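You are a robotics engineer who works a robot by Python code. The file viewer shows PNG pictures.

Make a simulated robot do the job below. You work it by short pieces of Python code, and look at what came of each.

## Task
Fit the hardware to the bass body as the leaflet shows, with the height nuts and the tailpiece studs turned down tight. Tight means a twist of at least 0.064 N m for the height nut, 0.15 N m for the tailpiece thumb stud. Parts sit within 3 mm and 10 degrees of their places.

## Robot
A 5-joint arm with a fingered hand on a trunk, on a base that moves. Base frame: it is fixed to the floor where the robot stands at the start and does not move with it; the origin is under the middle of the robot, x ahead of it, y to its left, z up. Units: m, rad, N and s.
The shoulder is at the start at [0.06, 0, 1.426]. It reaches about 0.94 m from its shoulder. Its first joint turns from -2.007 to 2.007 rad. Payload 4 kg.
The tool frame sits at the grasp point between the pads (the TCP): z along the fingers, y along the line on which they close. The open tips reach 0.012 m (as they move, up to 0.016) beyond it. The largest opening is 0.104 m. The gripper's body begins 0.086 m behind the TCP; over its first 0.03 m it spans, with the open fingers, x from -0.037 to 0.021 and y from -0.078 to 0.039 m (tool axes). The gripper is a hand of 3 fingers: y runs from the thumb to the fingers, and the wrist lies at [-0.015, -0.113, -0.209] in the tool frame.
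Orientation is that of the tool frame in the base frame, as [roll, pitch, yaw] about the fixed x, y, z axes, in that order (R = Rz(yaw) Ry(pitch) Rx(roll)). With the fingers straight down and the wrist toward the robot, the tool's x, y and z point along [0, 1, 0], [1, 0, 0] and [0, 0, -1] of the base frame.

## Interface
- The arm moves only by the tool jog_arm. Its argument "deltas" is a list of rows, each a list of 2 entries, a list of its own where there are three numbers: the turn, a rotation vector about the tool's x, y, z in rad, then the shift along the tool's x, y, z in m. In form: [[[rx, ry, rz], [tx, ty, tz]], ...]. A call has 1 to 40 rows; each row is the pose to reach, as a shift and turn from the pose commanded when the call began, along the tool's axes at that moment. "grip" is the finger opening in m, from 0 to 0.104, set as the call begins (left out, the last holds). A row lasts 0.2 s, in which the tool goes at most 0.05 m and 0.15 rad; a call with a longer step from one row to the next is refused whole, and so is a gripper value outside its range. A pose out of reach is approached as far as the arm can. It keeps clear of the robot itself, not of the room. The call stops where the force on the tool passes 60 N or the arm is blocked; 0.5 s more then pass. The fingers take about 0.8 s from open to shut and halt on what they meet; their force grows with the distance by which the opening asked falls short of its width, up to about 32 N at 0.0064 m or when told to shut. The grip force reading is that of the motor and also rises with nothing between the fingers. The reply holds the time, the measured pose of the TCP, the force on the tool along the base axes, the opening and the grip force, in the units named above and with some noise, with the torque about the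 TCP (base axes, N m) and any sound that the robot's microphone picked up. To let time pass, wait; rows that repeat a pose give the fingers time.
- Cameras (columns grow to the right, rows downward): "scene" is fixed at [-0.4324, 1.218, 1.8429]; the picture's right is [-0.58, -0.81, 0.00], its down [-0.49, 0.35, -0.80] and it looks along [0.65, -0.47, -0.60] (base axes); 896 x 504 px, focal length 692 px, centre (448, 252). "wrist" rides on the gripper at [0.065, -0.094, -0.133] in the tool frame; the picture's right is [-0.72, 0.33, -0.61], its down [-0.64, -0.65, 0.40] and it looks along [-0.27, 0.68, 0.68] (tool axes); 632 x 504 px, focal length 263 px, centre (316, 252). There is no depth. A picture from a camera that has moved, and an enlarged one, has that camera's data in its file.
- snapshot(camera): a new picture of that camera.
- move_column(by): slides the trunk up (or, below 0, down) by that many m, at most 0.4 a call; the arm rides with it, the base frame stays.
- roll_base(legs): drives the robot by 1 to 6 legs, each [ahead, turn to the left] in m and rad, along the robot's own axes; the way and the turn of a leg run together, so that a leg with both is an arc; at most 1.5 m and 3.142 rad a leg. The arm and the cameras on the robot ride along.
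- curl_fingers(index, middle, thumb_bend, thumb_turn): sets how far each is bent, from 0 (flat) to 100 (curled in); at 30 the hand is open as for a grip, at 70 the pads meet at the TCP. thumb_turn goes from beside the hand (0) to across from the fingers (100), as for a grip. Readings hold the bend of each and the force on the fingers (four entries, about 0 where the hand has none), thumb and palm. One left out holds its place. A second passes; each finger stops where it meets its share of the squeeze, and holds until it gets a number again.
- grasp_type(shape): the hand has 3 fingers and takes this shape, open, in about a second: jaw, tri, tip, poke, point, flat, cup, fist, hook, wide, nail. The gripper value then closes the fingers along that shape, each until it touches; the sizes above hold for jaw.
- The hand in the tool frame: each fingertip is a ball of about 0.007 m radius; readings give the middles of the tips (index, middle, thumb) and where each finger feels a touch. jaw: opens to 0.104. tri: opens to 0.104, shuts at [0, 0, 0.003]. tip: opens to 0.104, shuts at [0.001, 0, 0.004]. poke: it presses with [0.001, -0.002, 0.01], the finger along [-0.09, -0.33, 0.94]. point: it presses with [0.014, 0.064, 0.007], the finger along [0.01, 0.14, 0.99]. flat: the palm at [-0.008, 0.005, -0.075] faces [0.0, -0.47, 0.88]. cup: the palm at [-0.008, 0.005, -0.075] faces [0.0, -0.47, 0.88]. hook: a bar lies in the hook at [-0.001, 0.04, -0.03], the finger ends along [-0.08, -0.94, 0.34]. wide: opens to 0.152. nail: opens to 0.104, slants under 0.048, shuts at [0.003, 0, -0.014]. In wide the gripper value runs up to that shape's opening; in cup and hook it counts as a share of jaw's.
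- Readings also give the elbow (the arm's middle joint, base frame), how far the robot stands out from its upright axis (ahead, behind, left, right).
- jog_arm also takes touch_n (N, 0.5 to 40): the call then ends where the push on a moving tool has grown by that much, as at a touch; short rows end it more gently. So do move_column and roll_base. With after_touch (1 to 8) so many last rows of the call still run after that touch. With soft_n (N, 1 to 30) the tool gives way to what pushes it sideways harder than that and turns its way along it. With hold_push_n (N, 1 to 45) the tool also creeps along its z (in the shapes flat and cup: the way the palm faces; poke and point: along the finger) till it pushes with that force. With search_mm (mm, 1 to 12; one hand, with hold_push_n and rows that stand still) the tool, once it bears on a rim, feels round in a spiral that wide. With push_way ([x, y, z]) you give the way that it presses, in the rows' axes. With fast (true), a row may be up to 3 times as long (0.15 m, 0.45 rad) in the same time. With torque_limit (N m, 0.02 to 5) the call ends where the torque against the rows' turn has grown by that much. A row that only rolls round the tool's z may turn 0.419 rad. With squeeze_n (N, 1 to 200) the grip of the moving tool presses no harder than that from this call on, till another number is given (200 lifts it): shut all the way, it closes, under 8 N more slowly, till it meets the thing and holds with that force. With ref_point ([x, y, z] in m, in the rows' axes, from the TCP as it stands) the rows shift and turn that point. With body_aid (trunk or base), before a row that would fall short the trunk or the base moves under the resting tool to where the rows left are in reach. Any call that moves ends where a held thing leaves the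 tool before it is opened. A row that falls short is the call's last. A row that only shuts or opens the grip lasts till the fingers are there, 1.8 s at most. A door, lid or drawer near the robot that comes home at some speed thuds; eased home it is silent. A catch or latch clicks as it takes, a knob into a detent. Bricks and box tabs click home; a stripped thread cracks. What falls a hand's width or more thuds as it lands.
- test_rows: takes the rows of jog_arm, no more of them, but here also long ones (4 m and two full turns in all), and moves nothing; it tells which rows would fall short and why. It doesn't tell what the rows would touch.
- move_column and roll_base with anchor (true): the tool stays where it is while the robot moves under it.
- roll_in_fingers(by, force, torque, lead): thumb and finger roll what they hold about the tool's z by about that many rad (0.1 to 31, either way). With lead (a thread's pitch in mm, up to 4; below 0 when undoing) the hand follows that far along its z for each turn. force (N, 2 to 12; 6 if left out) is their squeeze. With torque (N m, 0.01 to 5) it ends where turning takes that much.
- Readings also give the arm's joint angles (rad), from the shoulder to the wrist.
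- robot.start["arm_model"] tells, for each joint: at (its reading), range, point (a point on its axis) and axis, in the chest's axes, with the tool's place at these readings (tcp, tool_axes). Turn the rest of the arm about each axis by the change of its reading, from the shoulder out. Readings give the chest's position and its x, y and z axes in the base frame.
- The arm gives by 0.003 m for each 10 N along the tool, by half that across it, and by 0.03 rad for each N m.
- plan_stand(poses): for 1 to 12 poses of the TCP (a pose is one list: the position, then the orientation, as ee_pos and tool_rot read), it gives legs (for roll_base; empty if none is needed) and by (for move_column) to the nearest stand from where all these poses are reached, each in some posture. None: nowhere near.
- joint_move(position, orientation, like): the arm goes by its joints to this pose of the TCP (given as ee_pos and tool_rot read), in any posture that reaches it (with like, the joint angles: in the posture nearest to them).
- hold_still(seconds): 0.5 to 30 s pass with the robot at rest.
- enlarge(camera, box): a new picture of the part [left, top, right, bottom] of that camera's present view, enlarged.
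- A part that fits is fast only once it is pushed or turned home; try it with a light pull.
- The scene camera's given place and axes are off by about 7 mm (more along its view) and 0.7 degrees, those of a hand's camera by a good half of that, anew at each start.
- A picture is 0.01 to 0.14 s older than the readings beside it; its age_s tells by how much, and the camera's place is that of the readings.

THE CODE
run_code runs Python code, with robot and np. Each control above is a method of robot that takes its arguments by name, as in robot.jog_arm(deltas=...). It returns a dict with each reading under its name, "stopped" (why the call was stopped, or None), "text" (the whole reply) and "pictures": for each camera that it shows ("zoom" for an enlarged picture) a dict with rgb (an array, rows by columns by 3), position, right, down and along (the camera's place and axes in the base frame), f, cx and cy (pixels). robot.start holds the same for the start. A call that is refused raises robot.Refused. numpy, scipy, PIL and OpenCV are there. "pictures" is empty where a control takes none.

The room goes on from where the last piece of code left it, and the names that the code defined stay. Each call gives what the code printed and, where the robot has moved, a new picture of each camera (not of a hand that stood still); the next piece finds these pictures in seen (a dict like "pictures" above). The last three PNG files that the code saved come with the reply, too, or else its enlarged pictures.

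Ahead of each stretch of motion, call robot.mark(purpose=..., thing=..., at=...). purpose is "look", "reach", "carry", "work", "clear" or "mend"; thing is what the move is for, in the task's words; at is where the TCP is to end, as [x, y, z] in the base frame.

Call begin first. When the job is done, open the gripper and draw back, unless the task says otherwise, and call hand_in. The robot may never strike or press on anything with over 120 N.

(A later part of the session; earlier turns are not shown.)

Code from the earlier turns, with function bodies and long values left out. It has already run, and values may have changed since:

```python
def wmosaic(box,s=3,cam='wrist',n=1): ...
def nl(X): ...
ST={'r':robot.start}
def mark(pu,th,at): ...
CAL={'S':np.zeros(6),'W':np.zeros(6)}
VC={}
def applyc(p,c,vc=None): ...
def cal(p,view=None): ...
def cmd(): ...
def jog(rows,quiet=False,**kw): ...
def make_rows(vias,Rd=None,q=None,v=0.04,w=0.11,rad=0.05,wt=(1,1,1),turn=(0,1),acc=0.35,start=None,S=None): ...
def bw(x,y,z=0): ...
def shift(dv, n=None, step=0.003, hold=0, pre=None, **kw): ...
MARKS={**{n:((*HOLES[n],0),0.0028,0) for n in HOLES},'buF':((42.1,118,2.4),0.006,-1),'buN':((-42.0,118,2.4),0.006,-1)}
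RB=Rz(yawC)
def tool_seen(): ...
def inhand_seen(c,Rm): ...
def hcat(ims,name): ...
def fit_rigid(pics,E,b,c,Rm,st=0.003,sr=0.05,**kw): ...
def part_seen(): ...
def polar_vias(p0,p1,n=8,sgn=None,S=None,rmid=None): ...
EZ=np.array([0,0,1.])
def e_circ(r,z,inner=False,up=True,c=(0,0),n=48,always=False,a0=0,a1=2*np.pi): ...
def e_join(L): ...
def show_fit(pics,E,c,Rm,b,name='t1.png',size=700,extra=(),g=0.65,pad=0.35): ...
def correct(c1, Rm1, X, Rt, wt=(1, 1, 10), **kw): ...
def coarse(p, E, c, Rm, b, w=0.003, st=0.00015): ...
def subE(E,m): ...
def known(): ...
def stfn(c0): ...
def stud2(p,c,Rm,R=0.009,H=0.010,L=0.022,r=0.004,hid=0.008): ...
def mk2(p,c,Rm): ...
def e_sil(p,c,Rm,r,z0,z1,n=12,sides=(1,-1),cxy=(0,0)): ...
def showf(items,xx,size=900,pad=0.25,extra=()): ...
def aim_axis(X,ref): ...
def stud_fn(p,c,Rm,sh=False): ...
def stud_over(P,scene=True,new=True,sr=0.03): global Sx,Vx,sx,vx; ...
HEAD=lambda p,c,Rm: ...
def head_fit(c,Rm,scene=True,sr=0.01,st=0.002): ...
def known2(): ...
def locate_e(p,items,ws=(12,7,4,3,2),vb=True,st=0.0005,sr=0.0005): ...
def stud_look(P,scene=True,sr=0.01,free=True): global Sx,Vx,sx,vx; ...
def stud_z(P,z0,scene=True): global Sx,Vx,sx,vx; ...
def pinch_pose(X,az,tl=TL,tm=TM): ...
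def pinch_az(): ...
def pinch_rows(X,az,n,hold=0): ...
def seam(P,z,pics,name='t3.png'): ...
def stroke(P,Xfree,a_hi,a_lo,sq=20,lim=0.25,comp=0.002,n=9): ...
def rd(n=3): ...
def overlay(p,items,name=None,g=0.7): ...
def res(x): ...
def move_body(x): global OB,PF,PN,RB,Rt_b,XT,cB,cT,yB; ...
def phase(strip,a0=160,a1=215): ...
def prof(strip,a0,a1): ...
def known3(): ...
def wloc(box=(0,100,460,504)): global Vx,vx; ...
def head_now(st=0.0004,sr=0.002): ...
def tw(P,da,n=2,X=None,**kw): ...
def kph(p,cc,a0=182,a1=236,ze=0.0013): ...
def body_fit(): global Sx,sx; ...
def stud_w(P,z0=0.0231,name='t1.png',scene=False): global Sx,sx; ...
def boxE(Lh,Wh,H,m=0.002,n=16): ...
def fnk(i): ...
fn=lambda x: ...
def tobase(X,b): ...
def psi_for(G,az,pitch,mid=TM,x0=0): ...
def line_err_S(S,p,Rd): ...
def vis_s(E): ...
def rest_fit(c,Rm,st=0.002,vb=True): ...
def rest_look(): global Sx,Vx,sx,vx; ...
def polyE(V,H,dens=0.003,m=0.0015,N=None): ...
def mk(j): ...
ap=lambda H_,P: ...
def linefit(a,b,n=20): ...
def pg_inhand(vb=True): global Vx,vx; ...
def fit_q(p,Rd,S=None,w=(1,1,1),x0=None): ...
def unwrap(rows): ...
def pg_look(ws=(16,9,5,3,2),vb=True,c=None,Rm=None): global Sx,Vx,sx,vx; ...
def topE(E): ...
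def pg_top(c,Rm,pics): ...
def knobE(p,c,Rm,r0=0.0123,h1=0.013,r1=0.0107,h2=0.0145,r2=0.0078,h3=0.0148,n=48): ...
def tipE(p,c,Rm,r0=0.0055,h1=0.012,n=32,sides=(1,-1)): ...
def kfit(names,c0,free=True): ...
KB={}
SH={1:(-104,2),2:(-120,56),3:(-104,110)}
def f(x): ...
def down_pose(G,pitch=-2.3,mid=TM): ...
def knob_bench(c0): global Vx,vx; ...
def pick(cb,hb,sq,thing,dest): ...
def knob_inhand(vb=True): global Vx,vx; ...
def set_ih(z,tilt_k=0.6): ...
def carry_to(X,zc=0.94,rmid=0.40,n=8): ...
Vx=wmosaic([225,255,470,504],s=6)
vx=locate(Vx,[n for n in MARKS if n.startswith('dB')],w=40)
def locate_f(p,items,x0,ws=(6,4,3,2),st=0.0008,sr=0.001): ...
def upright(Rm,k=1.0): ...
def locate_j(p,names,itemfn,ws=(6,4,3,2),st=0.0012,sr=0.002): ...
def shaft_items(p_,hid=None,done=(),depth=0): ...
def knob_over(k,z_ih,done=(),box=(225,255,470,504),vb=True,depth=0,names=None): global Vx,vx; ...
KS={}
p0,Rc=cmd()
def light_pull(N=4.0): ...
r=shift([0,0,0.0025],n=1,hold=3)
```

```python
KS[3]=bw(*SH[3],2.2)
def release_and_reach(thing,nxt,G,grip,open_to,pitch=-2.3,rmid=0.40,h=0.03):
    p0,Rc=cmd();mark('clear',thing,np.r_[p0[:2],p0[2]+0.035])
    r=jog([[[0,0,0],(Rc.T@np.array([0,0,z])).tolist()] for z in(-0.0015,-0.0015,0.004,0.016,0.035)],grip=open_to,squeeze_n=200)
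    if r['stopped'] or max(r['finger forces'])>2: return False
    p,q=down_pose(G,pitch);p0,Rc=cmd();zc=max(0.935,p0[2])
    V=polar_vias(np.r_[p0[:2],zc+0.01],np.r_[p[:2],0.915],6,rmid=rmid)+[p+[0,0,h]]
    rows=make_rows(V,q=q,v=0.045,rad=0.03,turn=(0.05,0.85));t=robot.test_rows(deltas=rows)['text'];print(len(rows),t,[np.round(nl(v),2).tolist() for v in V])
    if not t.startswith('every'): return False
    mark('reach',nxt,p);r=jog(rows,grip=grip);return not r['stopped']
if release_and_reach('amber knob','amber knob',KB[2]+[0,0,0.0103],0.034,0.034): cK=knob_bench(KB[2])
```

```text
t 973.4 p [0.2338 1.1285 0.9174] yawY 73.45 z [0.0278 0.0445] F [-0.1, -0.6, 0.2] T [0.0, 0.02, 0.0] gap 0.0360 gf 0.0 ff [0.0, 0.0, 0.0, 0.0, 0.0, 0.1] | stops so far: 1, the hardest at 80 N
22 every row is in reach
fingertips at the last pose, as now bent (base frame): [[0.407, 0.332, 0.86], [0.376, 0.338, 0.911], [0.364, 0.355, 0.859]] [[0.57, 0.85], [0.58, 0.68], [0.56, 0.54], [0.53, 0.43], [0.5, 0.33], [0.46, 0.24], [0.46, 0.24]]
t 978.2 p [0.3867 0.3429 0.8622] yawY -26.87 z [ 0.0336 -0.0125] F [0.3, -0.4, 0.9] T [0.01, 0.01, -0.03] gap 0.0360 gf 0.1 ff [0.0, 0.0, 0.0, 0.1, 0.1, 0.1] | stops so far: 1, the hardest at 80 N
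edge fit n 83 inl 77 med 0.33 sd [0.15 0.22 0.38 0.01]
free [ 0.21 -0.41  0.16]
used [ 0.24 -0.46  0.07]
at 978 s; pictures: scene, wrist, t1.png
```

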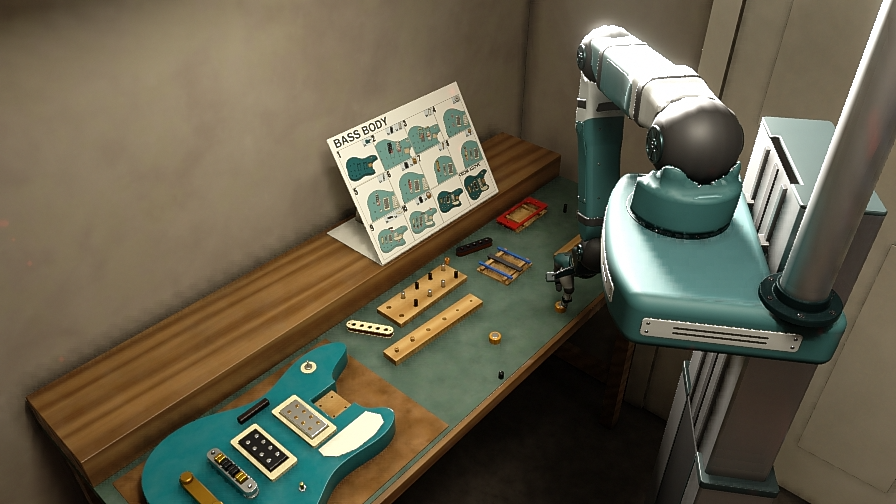

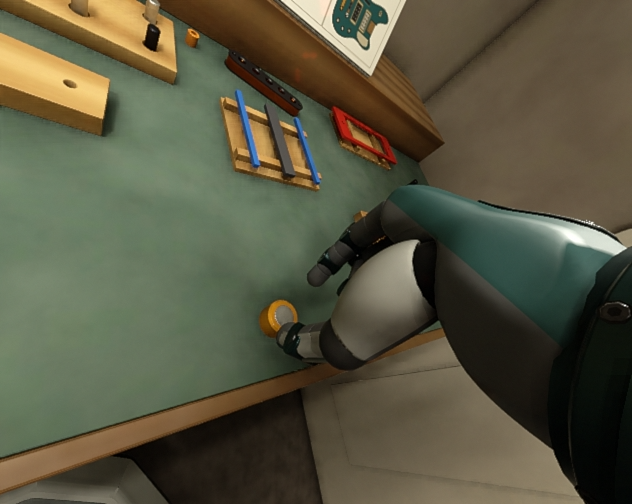

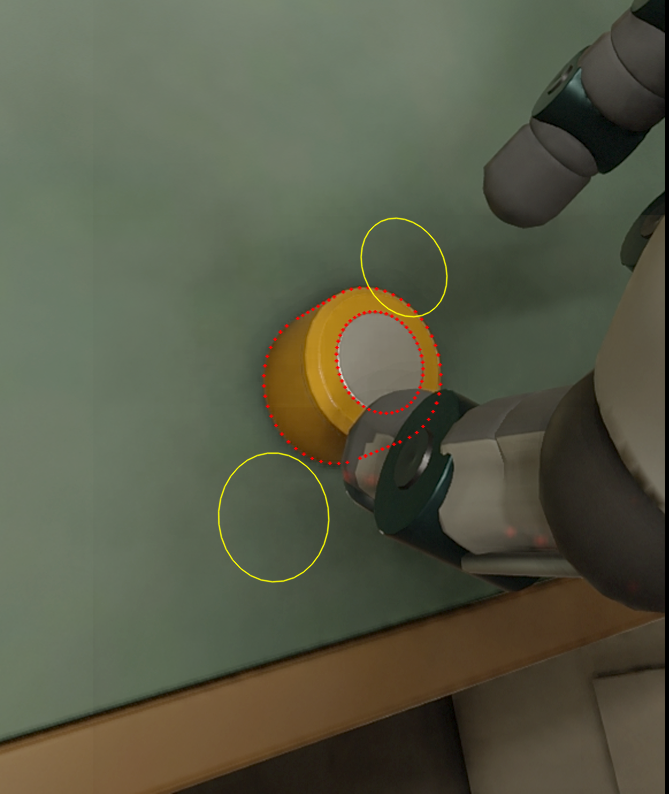

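```python
if pick(cK,0.0103,10,'amber knob',bw(*SH[2],15)):
    c1,R1=knob_inhand(vb=False);zi=ST['ih'][0][2]+0.0007;set_ih(zi)
    if carry_to(bw(*SH[2],14+7),rmid=0.39,n=6):
        c2,R2=knob_over(2,zi,done=(3,),names=[n for n in MARKS if n.startswith(('dB','dN'))])
```

```text
descend [ -1.1   -0.47 -29.71]
t 979.5 p [0.386  0.3424 0.8333] yawY -26.92 z [ 0.0326 -0.0166] F [-0.4, -0.3, 0.0] T [0.06, 0.02, -0.03] gap 0.0360 gf 0.0 ff [0.1, 0.0, 0.0, 0.1, 0.0, 0.1] | stops so far: 1, the hardest at 80 N
  ball mid error (tool axes) [-0.83  0.38 -0.79] None
t 981.4 p [0.3856 0.3425 0.8335] yawY -26.92 z [ 0.0326 -0.0166] F [-0.5, 0.1, 0.6] T [0.0, -0.01, -0.02] gap 0.0204 gf 10.3 ff [9.2, 0.1, 0.1, 0.0, 9.1, 0.0] | mean force: [0.15, -0.02, 0.26] / touch: [[0.0008, 0.0101, 0.0041], -, [0.0009, -0.0141, 0.0031]] / stops so far: 1, the hardest at 80 N
[[0.0005, 0.0151, 0.0039], [-0.008, -0.0025, -0.056], [0.0004, -0.0186, 0.0028]] [[0.0008, 0.0101, 0.0041], None, [0.0009, -0.0141, 0.0031]]
t 982.8 p [0.3845 0.3428 0.8852] yawY -26.92 z [ 0.0326 -0.0166] F [-0.4, -1.1, 0.3] T [-0.02, 0.0, 0.03] gap 0.0204 gf 9.6 ff [9.1, 0.0, 0.0, 0.1, 9.1, 0.1] | touch: [[0.0004, 0.0109, 0.0041], -, [-0.0001, -0.014, 0.003]] / stops so far: 1, the hardest at 80 N
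[[0.0005, 0.0151, 0.0039], [-0.0082, -0.002, -0.0581], [0.0004, -0.0186, 0.0028]] [[0.0004, 0.0109, 0.0041], None, [-0.0001, -0.014, 0.003]]
edge fit n 68 inl 61 med 0.37 sd [ 0.15  0.19  0.27  4.12  7.14 30.46]
in hand (seen) mm [ 1.95 -1.36 14.31] [  1.17   1.15 -26.69] lag mm [ 0.28 -0.29  2.29]
tilt deg (tool x,y) [-0.9266 -0.7248] centre at pads [ 1.8  -1.11  4.02]
in hand [ 1.65 -0.92 15.01] [-0.4737  1.6818]
aim [0.2319 1.0724 0.9004] [-1.6845 -0.7579] res 1.8797250586819535e-10
22 every row is in reach
fingertips at the last pose, as now bent (base frame): [[0.236, 1.087, 0.897], [0.238, 1.066, 0.959], [0.226, 1.054, 0.897]] [[0.46, 0.24], [0.5, 0.33], [0.53, 0.43], [0.55, 0.54], [0.56, 0.66], [0.55, 0.82], [0.48, 0.98], [0.48, 0.98]]
t 987.7 p [0.2315 1.073  0.8999] yawY 71.76 z [0.0166 0.0215] F [0.2, -0.1, -0.1] T [0.03, -0.01, -0.01] gap 0.0194 gf 9.8 ff [8.8, 0.1, 0.0, 0.0, 8.9, 0.0] | touch: [[0.0001, 0.0109, 0.0035], -, [0.0002, -0.0126, 0.0024]] / stops so far: 1, the hardest at 80 N
[[0.0001, 0.0143, 0.0043], [-0.0082, -0.002, -0.0581], [0.0004, -0.0186, 0.0028]] [[0.0001, 0.0109, 0.0035], None, [0.0002, -0.0126, 0.0024]]
  locate [ 1.1  -0.85  0.99 -2.76 -0.17 -1.62] n 80 inl 63 med 0.53 marks 10 1.2
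by hand [0.76 0.32 6.01]
edge fit n 74 inl 74 med 0.19 sd [ 0.27  0.27  0.44  6.53  4.02 43.06]
in hand (seen) mm [ 1.31 -1.01 14.98] [ 2.01 -5.59 -5.59] lag mm [ 0.79  0.39 -0.99]
free fit [1.   0.05 6.04]
in hand [ 1.3  -0.99 15.01] [3.832  1.6736]
knob bottom from shaft top [1.02 0.06 6.01] tilt [-3.5   2.61] touch mid [ 0.15 -0.85  2.95]
at 988 s; pictures: scene, wrist, t1.png
```

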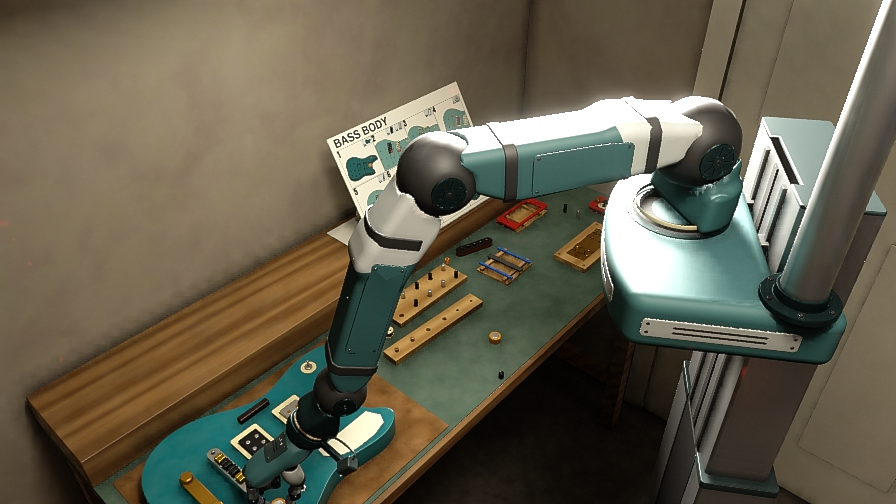

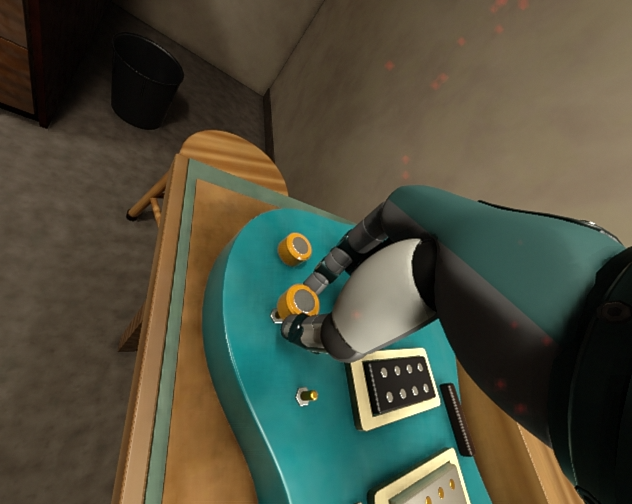

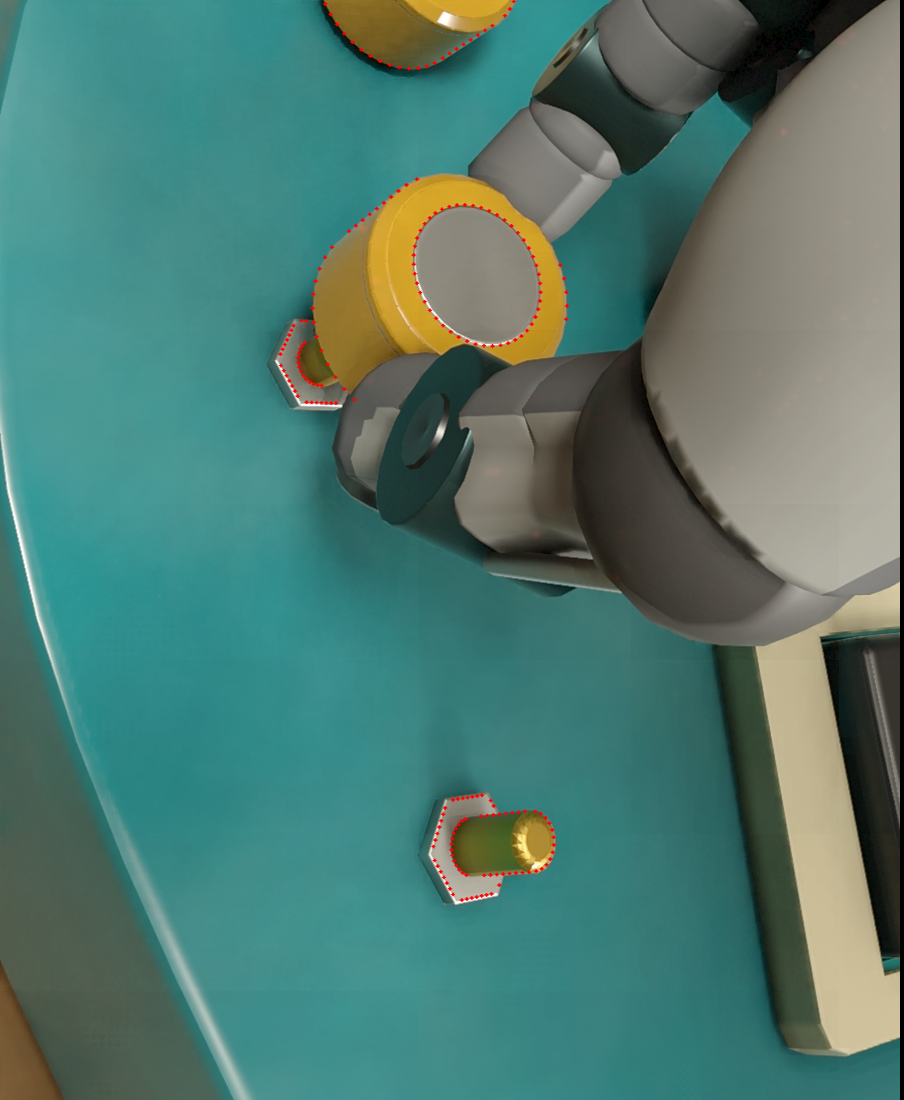

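```python
Sx=wmosaic([230,440,330,504],s=6,cam='scene',n=3);sx=cal(Sx)
V2_=wmosaic([250,255,355,345],s=6,n=3);v2_=applyc(V2_,CAL['W'],VC['now'])
def knobF(p,c,Rm):
    v=Rm.T@(p['position']-c);a=np.arctan2(v[1],v[0])
    return e_join([e_circ(0.01236,0,up=False,n=48),e_sil(p,c,Rm,0.01236,0.001,0.012,n=8),e_circ(0.01236,0.0130,n=20,always=True,a0=a-1.3,a1=a+1.3),e_circ(0.008,0.0149,n=48,always=True)])
pp,RR_=tool_seen()
for R_ in (upright(R2),R2):
    E=knobF(v2_,c2,R_);Pt=(E[0]@R_.T)@RR_;E=subE(E,~((Pt[:,0]<0.003)&(Pt[:,1]<0.002)&(E[0][:,2]<0.014)))
    c_=coarse(v2_,E,c2,R_,0.0001,w=0.002);c3,R3=fit_rigid([v2_],E,0.0001,c_,R_,st=0.001,sr=0.05,ws=(8,5,3,2));print(np.round(RB.T@(c3-bw(*SH[2],14))*1000,2),np.degrees(RB.T@R3[:,2])[:2],np.round(RR_.T@(c3-pp)*1000,2))
show_fit([v2_,sx],E,c3,R3,0.0001,size=900,pad=0.4)
```

```text
edge fit n 78 inl 75 med 0.25 sd [  0.18   0.22   0.3   13.29   4.33 181.8 ]
[1.23 0.13 5.79] [-5.1954  3.7277] [ 1.16 -0.83 15.24]
edge fit n 79 inl 77 med 0.22 sd [ 0.15  0.17  0.24  8.56  3.97 66.1 ]
[1.15 0.07 5.89] [-5.1513  3.822 ] [ 1.2  -0.92 15.13]
at 988 s; pictures: t1.png
```

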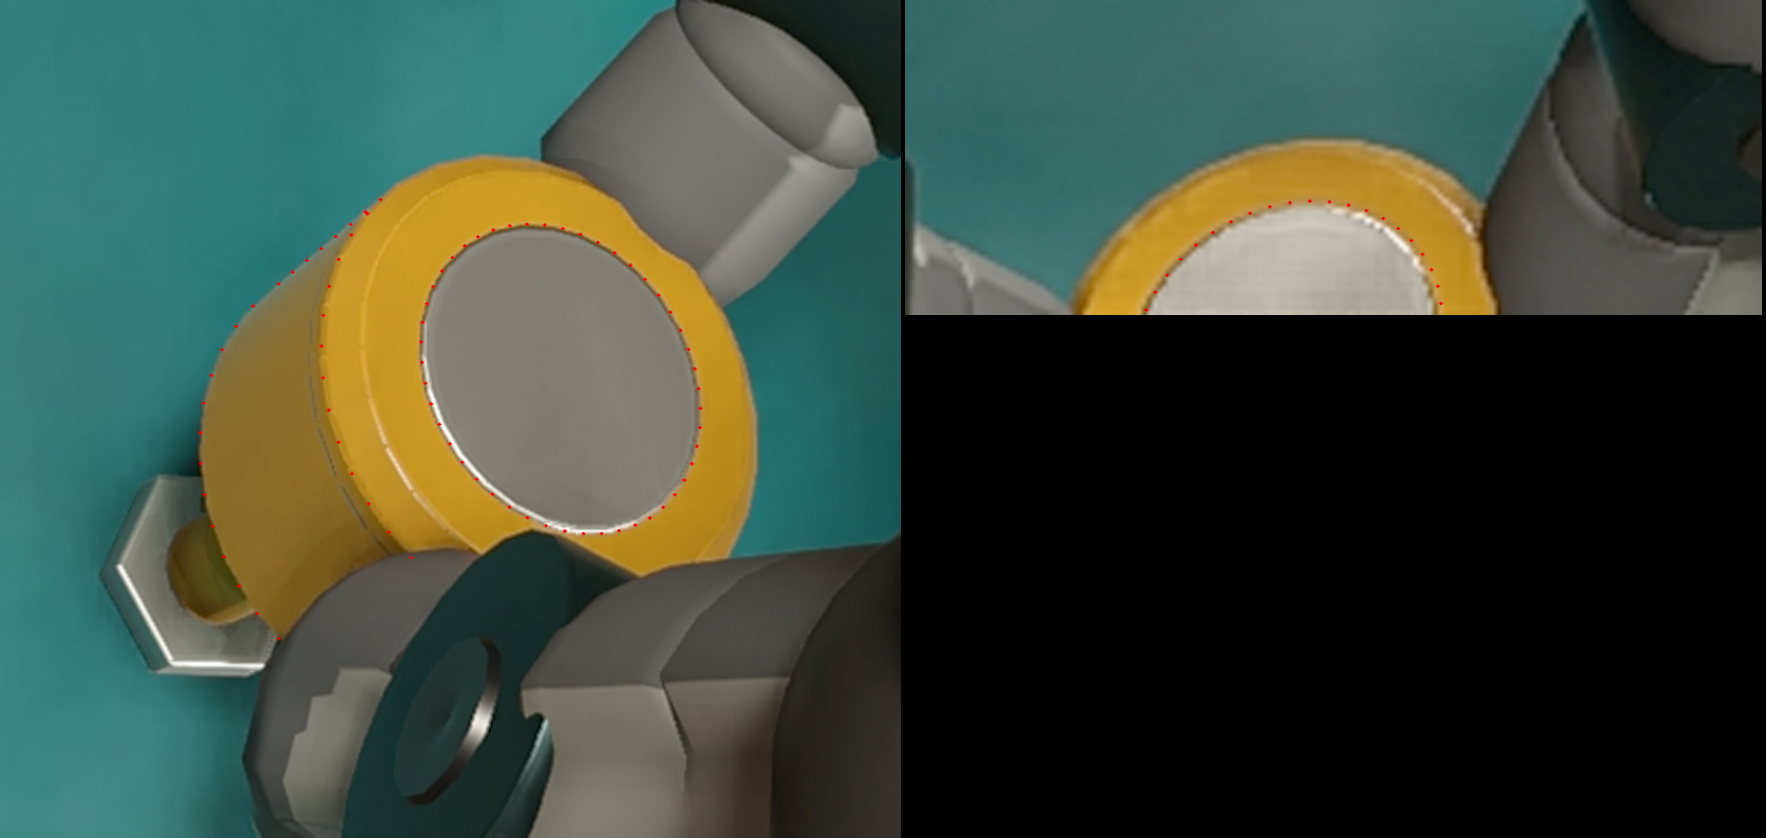

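```python
def knob_over(k,z_ih,done=(),box=(225,215,470,504),vb=True,depth=0,names=None):
    global Vx,vx
    Vx=wmosaic(list(box),s=6)
    vx,it=locate_j(Vx,names or [n for n in MARKS if n.startswith(('dB','dN'))],lambda q:shaft_items(q,k,tuple(done)+((k,) if depth==2 else ()),depth)+[(knobF(q,KS[j],np.eye(3)),KS[j],np.eye(3),0.0001) for j in done if j in KS])
    c,Rm=part_seen();X=bw(*SH[k],14);print('by hand',np.round(RB.T@(c-X)*1000,2))
    pp,RR_=tool_seen();E=knobF(vx,c,Rm);Pt=(E[0]@Rm.T)@RR_;E=subE(E,~((Pt[:,0]<0.003)&(Pt[:,1]<0.002)&(E[0][:,2]<0.014)))
    c_=coarse(vx,E,c,Rm,0.0001,w=0.002);c1,R1=fit_rigid([vx],E,0.0001,c_,Rm,st=0.001,sr=0.04,ws=(8,5,3,2))
    inhand_seen(c1,R1);print('free fit',np.round(RB.T@(c1-X)*1000,2));set_ih(z_ih or ST['ih'][0][2]+0.0003,1.0);c2,R2=part_seen();tc=ST['r'].get('touch')
    print('knob bottom from shaft top',np.round(RB.T@(c2-X)*1000,2),'tilt',np.round(np.degrees(RB.T@R2[:,2])[:2],2),'touch mid',np.round((np.array(tc[0])+tc[2])*500,2) if tc and tc[0] and tc[2] else None)
    im=overlay(vx,it+[(E,c1,R1,0.0001)],g=0.6);hcat([im[:1300,:900]],'t1.png')
    return c2,R2
r=correct(c3,R3,bw(*SH[2],16.5),upright(R3,0.9),wt=(1,1,0.01))
c2,R2=knob_over(2,None,done=(3,),depth=1)
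```

```text
move mm [-0.08 -1.29 -3.57] resid deg [-0.   -0.   -7.66]
t 989.1 p [0.23   1.0703 0.8979] yawY 63.70 z [-0.0681  0.0741] F [0.0, -0.4, 0.5] T [0.0, -0.03, 0.02] gap 0.0194 gf 9.7 ff [8.9, 0.0, 0.1, 0.0, 8.8, 0.1] | touch: [[-0.0004, 0.0111, 0.0047], -, [0.0004, -0.0122, 0.0032]] / stops so far: 1, the hardest at 80 N
  locate [ 0.06  0.04  0.46 -2.85 -0.15 -0.2 ] n 147 inl 124 med 0.46 marks 10 1.0
by hand [-1.68 -0.3   3.83]
edge fit n 78 inl 77 med 0.21 sd [ 0.14  0.15  0.23  5.6   3.47 39.99]
in hand (seen) mm [ 1.19 -0.93 15.12] [ 1.84 -5.98 -0.94] lag mm [-0.91  0.03  0.33]
free fit [-1.68 -0.32  3.84]
in hand [ 1.06 -0.75 15.42] [5.9865 1.7868]
knob bottom from shaft top [-1.48 -0.24  3.54] tilt [-0.59  0.32] touch mid [ 0.   -0.55  3.95]
at 989 s; pictures: scene, wrist, t1.png
```

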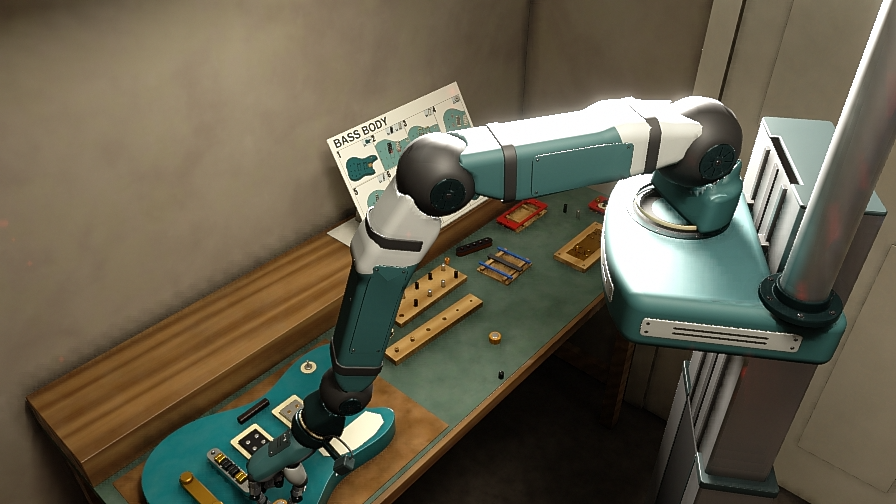

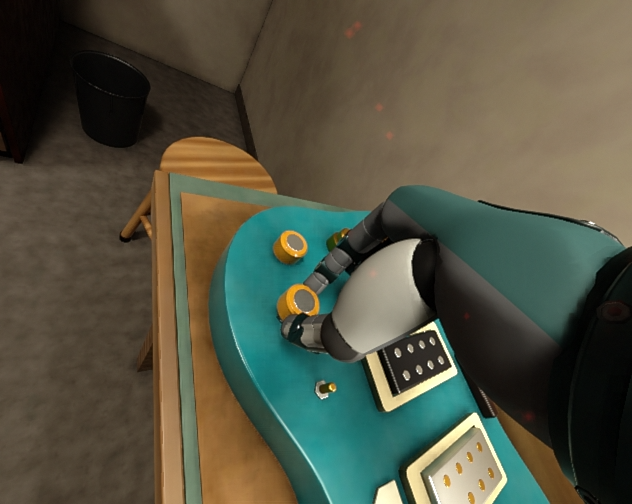

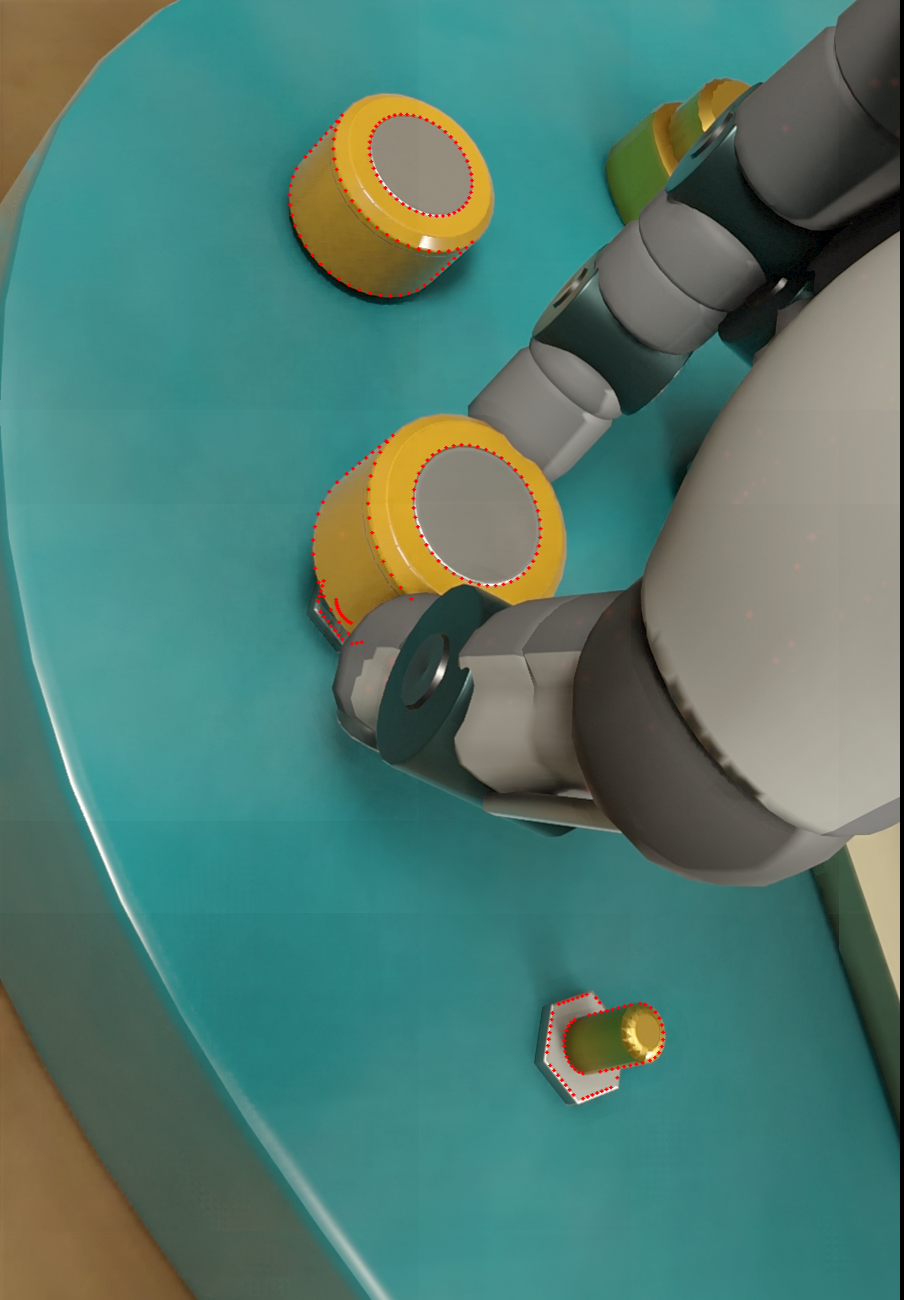

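```python
def seat_knob(k,c2,R2,done,tol=0.0009):
    e=c2-bw(*SH[k],14)
    if np.linalg.norm(e[:2])>tol:
        shift([0,0,0.0012-e[2]],n=2,pre=np.r_[-e[:2]*0.85,0]);c2,R2=knob_over(k,None,done=done,depth=2);e=c2-bw(*SH[k],14)
        if np.linalg.norm(e[:2])>0.0014: return c2,R2,False
    r=shift([0,0,-0.0115-e[2]],n=10,pre=np.r_[-e[:2]*0.6,0],touch_n=4);print(r.get('touch'))
    c2,R2=knob_over(k,None,done=done,depth=2);return c2,R2,(c2-bw(*SH[k],14))[2]<-0.006
c2,R2,ok=seat_knob(2,c2,R2,(3,));print(ok)
```

```text
t 989.9 p [0.2323 1.073  0.895 ] yawY 63.88 z [-0.0679  0.0726] F [0.4, 0.8, 0.2] T [0.01, -0.02, 0.01] gap 0.0194 gf 9.8 ff [8.8, 0.0, 0.1, 0.0, 8.9, 0.0] | touch: [[0.0005, 0.0112, 0.0048], -, [-0.001, -0.0136, 0.0028]] / stops so far: 1, the hardest at 80 N
  locate [ 2.07 -0.87 -0.07 -3.64 -1.15 -0.75] n 135 inl 114 med 0.42 marks 10 1.2
by hand [ 0.41 -0.34  1.75]
edge fit n 79 inl 79 med 0.2 sd [ 0.14  0.15  0.23  5.75  3.44 40.  ]
in hand (seen) mm [ 1.18 -0.93 15.13] [ 1.8  -6.04  0.08] lag mm [-0.3  -0.23  0.88]
free fit [ 0.21 -0.42  2.04]
in hand [ 1.05 -0.74 15.43] [6.0295 1.7988]
knob bottom from shaft top [ 0.42 -0.34  1.74] tilt [-0.69  0.48] touch mid [-0.25 -1.2   3.8 ]
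t 992.4 p [0.2323 1.071  0.8834] yawY 63.82 z [-0.0665  0.0731] F [-1.1, -0.5, 2.0] T [-0.01, 0.0, 0.03] gap 0.0196 gf 9.7 ff [8.6, 0.1, 0.1, 0.1, 9.7, 0.1] | touch: [[0.0013, 0.0122, 0.0044], -, [0.0002, -0.0135, 0.0025]] / stops so far: 1, the hardest at 80 N
[[0.0013, 0.0122, 0.0044], None, [0.0002, -0.0135, 0.0025]]
  locate [ 1.43 -1.33 -0.74 -2.68  0.35 -0.84] n 148 inl 122 med 0.45 marks 9 1.7
by hand [  0.46  -0.79 -10.9 ]
edge fit n 81 inl 81 med 0.24 sd [ 0.15  0.16  0.24  5.54  3.46 53.39]
in hand (seen) mm [ 2.29 -0.82 14.68] [ 2.63 -3.65  0.9 ] lag mm [ 0.29 -0.85  1.33]
free fit [ -0.49  -0.11 -10.04]
in hand [ 2.16 -0.63 14.98] [3.6212 2.6534]
knob bottom from shaft top [ -0.28  -0.03 -10.34] tilt [ 1.63 -0.47] touch mid [ 0.75 -0.65  3.45]
True
at 992 s; pictures: scene, wrist, t1.png
```

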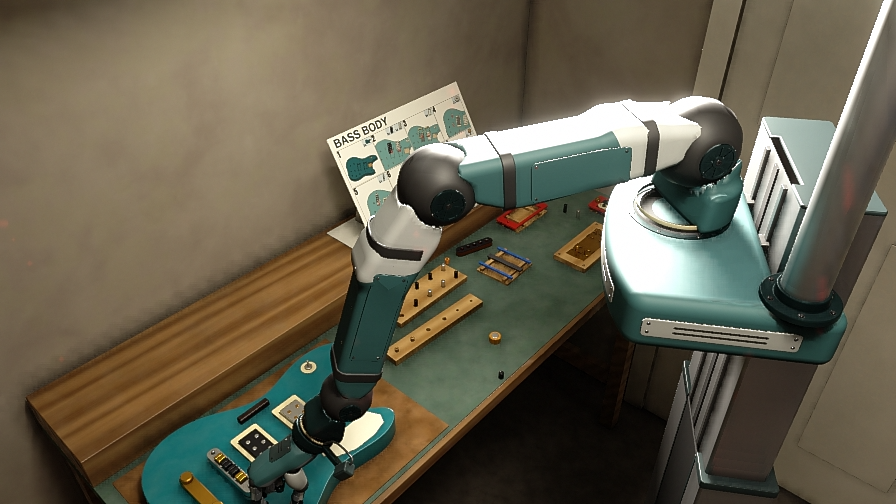

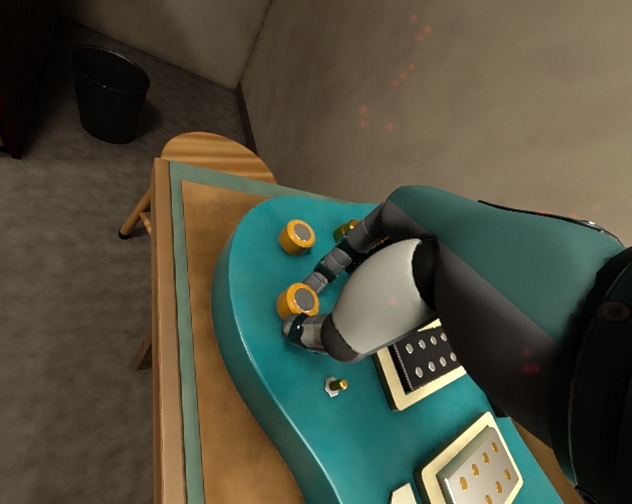

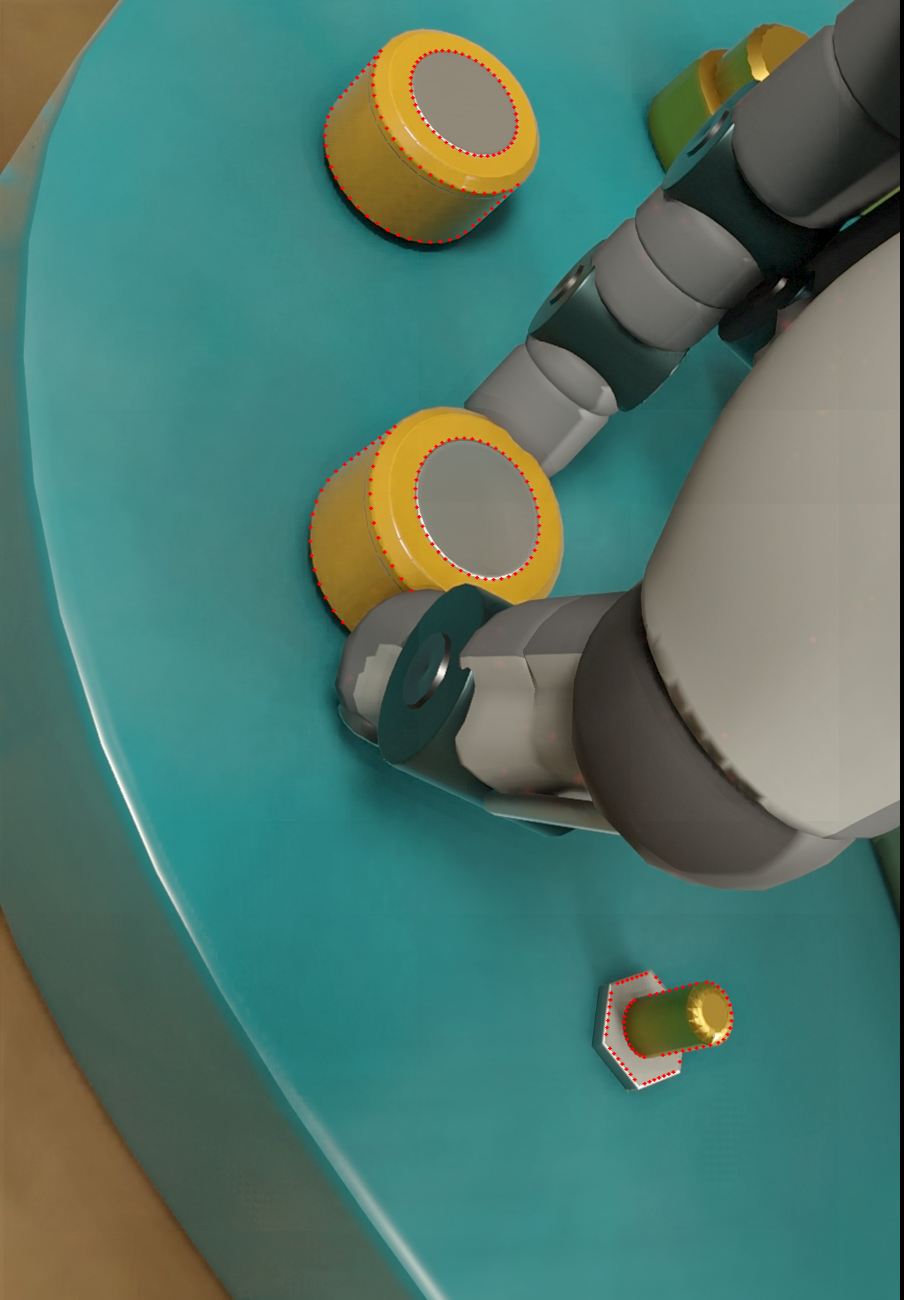

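```python
def press_and_pull(thing,at,N=15,n=6):
    mark('work',thing,at)
    p0,Rc=cmd();r=jog([[[0,0,0],[0,0,0]]]*n,hold_push_n=N,push_way=(Rc.T@-EZ).tolist());print(r.get('touch'))
    if 'snap' not in r['text'] or r['stopped']: return False
    lag=(tool_seen()[0]-cmd()[0])[2];print('lag',lag)
    r=shift([0,0,lag+0.0038],n=4,hold=3);print('pull',r.get('mean force'),r.get('touch'));return True
ok=press_and_pull('amber knob',bw(*SH[2],16));print(ok)
c2,R2=knob_over(2,None,done=(3,),depth=2)
```

```text
t 993.9 p [0.2328 1.0721 0.8775] yawY 63.81 z [-0.0647  0.0745] F [-0.5, -2.7, 12.7] T [-0.03, 0.0, 0.02] gap 0.0210 gf 9.5 ff [9.3, 0.1, 0.0, 0.0, 11.5, 0.0] | mean force: [-2.01, -1.56, 10.05] / touch: [[0.0008, 0.0106, 0.0042], -, [0.0, -0.0134, 0.0026]] / heard: snap / stops so far: 1, the hardest at 80 N
[[0.0008, 0.0106, 0.0042], None, [0.0, -0.0134, 0.0026]]
lag 0.0030673228079074466
t 996.4 p [0.2319 1.0714 0.8793] yawY 63.82 z [-0.0669  0.0722] F [-0.7, -2.3, 2.5] T [0.0, -0.03, 0.02] gap 0.0206 gf 7.7 ff [3.9, 0.0, 0.0, 0.1, 5.7, 0.0] | mean force: [-0.18, -0.9, 1.39] / touch: [[0.0009, 0.0113, 0.0039], -, [0.0008, -0.0134, 0.0028]] / stops so far: 1, the hardest at 80 N
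pull [-0.18, -0.9, 1.39] [[0.0009, 0.0113, 0.0039], None, [0.0008, -0.0134, 0.0028]]
True
  locate [ 0.13  0.53 -0.07  0.03 -1.56 -0.55] n 139 inl 124 med 0.56 marks 8 2.5
by hand [ -0.28   0.22 -13.56]
edge fit n 81 inl 81 med 0.22 sd [ 0.15  0.15  0.23  5.22  3.4  43.39]
in hand (seen) mm [ 2.29 -1.04 12.48] [ 2.24 -4.83 -0.34] lag mm [-0.15 -0.63 -0.02]
free fit [ -0.53  -0.22 -11.09]
in hand [ 2.16 -0.85 12.78] [4.8251 2.2207]
knob bottom from shaft top [ -0.32  -0.13 -11.39] tilt [ 0.39 -0.04] touch mid [ 0.85 -1.05  3.35]
at 996 s; pictures: scene, wrist, t1.png
```

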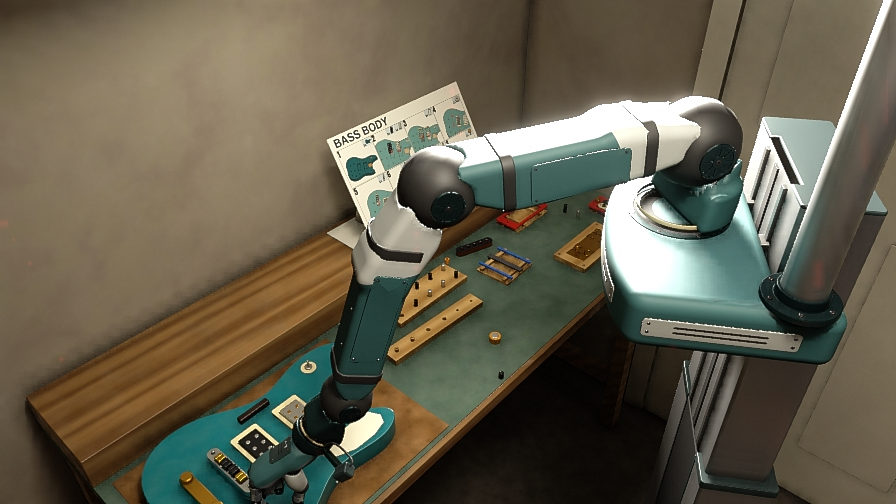

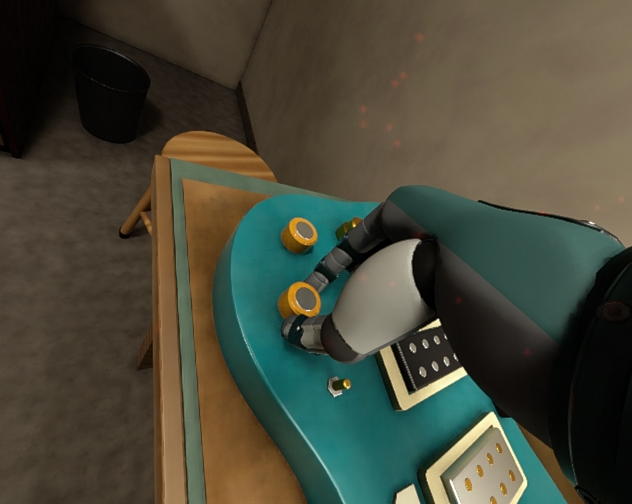

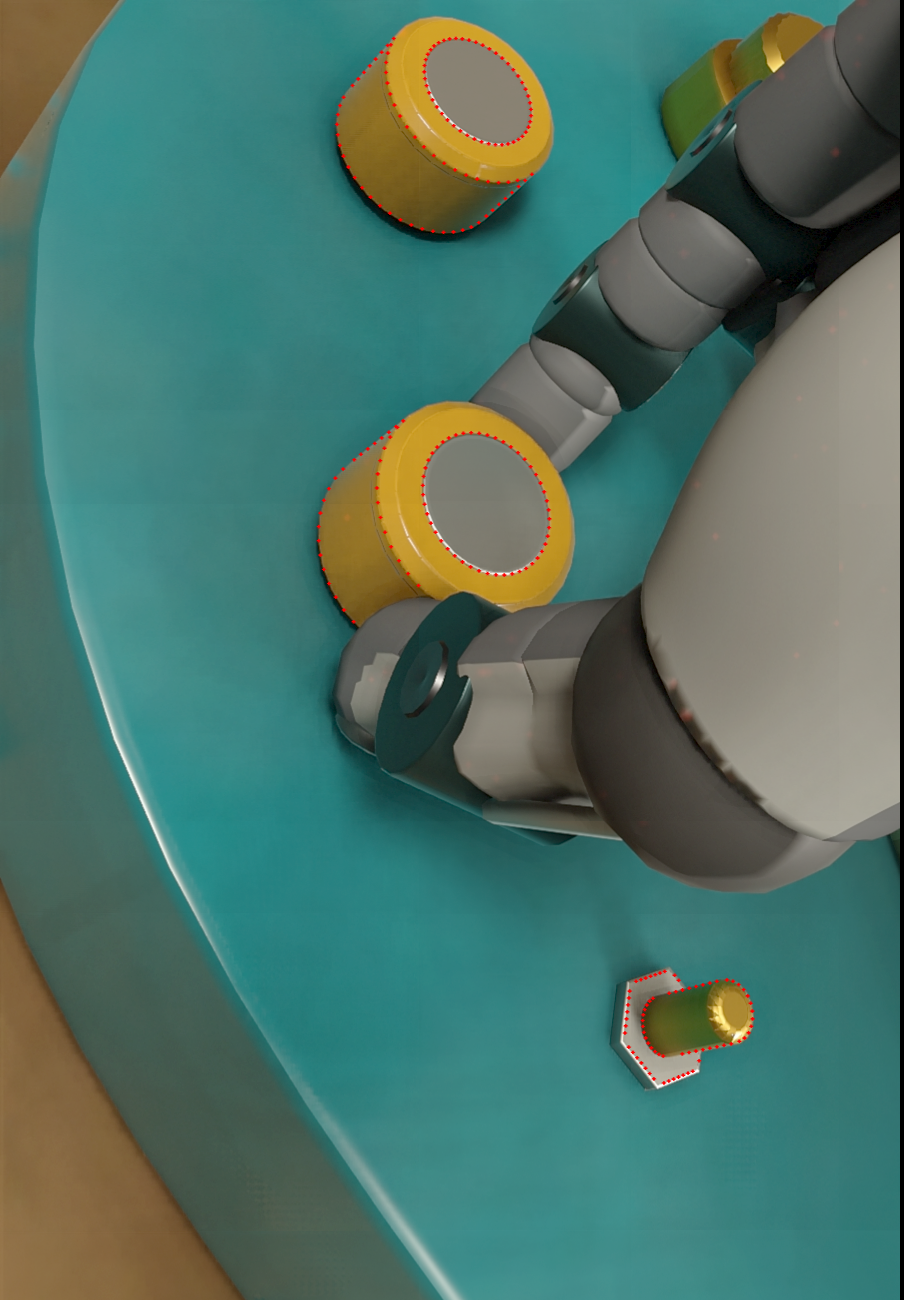

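```python
r=shift([0,0,0.0035],n=1,hold=3);print(r.get('touch'))
c2,R2=knob_over(2,None,done=(3,),depth=2)
```

```text
t 997.7 p [0.2336 1.072  0.881 ] yawY 63.83 z [-0.0651  0.0713] F [-0.1, -1.3, -4.9] T [-0.02, 0.0, -0.04] gap 0.0201 gf 9.6 ff [6.2, 0.0, 0.0, 0.0, 8.5, 0.1] | mean force: [-0.72, -1.58, -4.08] / touch: [[0.0021, 0.011, 0.0033], -, [0.0007, -0.0128, 0.003]] / stops so far: 1, the hardest at 80 N
[[0.0021, 0.011, 0.0033], None, [0.0007, -0.0128, 0.003]]
  locate [ 1.15 -0.   -0.02 -1.48 -0.06 -0.84] n 144 inl 116 med 0.41 marks 9 1.4
by hand [  0.56  -0.62 -10.25]
edge fit n 81 inl 80 med 0.25 sd [ 0.14  0.15  0.23  5.24  3.44 40.25]
in hand (seen) mm [ 3.13 -1.31 13.66] [ 2.19 -4.86 -0.02] lag mm [ 0.74 -1.1  -2.38]
free fit [ -0.52  -0.27 -11.05]
in hand [ 3.   -1.12 13.96] [4.8499 2.1896]
knob bottom from shaft top [ -0.31  -0.18 -11.35] tilt [0.37 0.05] touch mid [ 1.4  -0.9   3.15]
at 998 s; pictures: scene, wrist, t1.png
```

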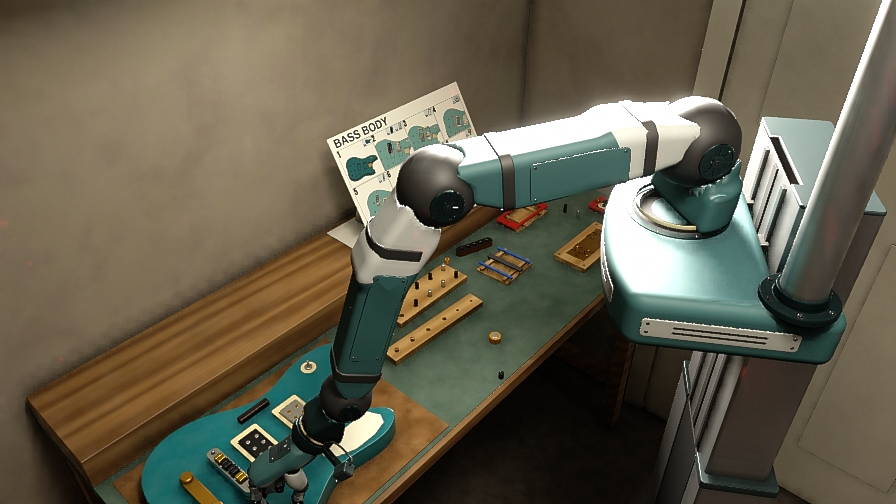

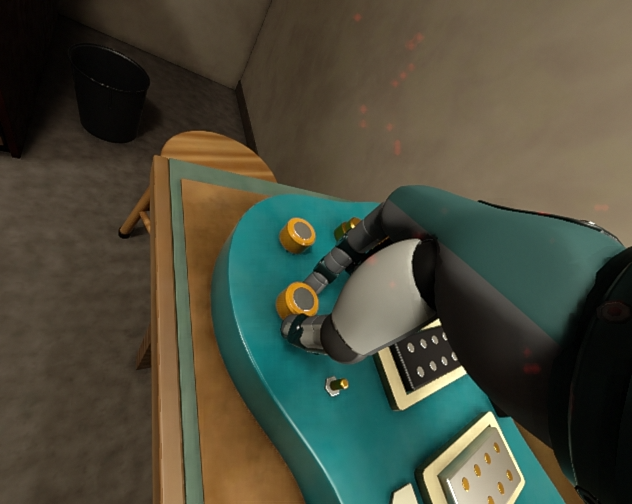

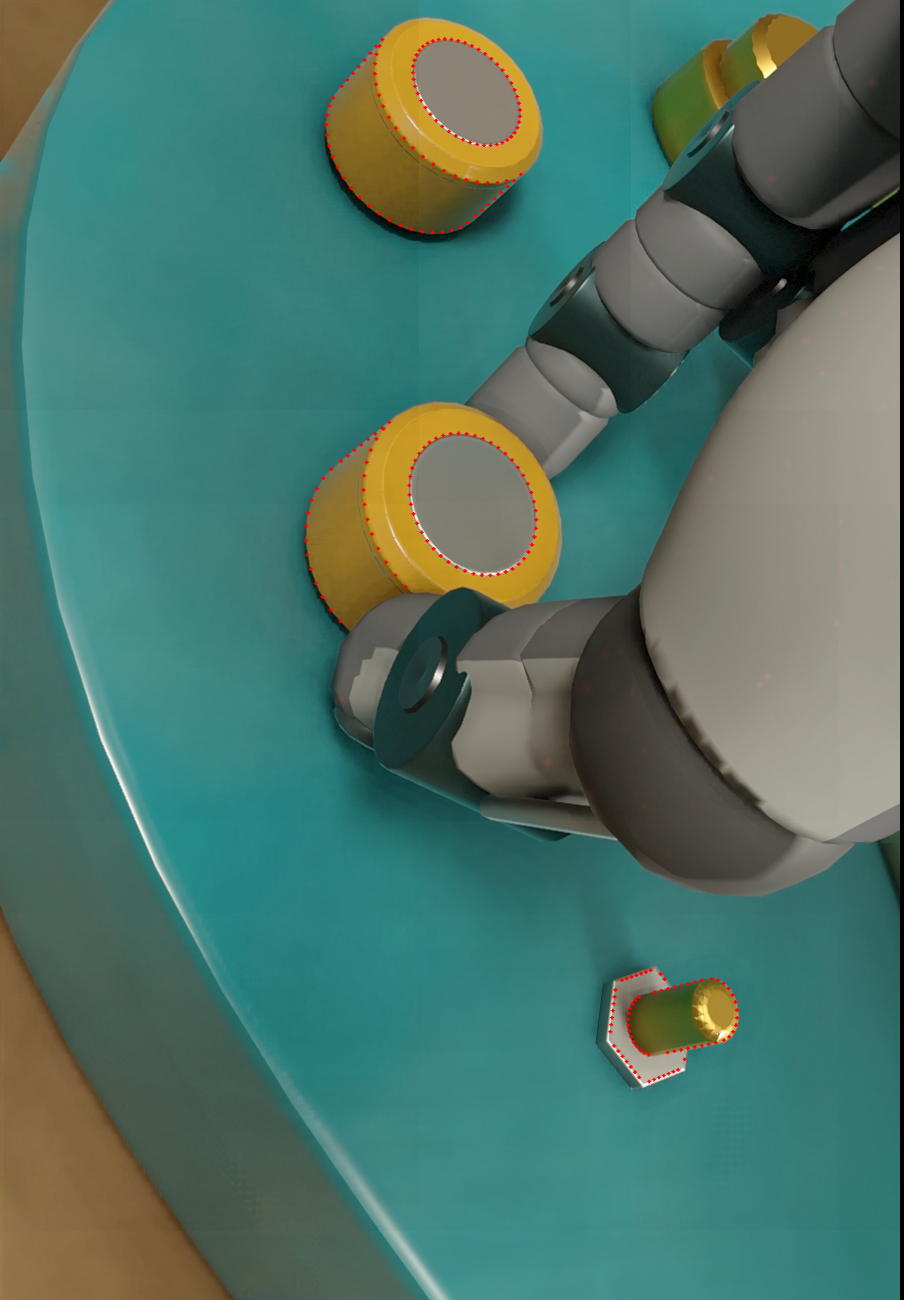

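```python
KS[2]=bw(*SH[2],2.2)
if release_and_reach('amber knob','amber knob',KB[1]+[0,0,0.0103],0.034,0.034,rmid=0.42): cK=knob_bench(KB[1])
```

```text
t 999.1 p [0.2341 1.0717 0.9162] yawY 63.81 z [-0.0669  0.0744] F [0.1, 0.1, 0.2] T [-0.05, -0.02, -0.01] gap 0.0336 gf 0.0 ff [0.1, 0.1, 0.1, 0.0, 0.0, 0.1] | stops so far: 1, the hardest at 80 N
16 every row is in reach
fingertips at the last pose, as now bent (base frame): [[0.415, 0.525, 0.86], [0.385, 0.515, 0.911], [0.366, 0.524, 0.859]] [[0.53, 0.86], [0.55, 0.75], [0.55, 0.64], [0.54, 0.56], [0.53, 0.48], [0.51, 0.42], [0.51, 0.42]]
t 1003.2 p [0.389  0.5264 0.8608] yawY 2.35 z [0.0424 0.0057] F [0.3, -0.3, -0.2] T [0.01, -0.03, -0.01] gap 0.0336 gf 0.1 ff [0.1, 0.0, 0.0, 0.0, 0.0, 0.1] | stops so far: 1, the hardest at 80 N
edge fit n 83 inl 83 med 0.21 sd [0.23 0.12 0.34 0.01]
free [-0.22 -0.5   0.15]
used [-0.16 -0.53  0.06]
at 1003 s; pictures: scene, wrist, t1.png
```

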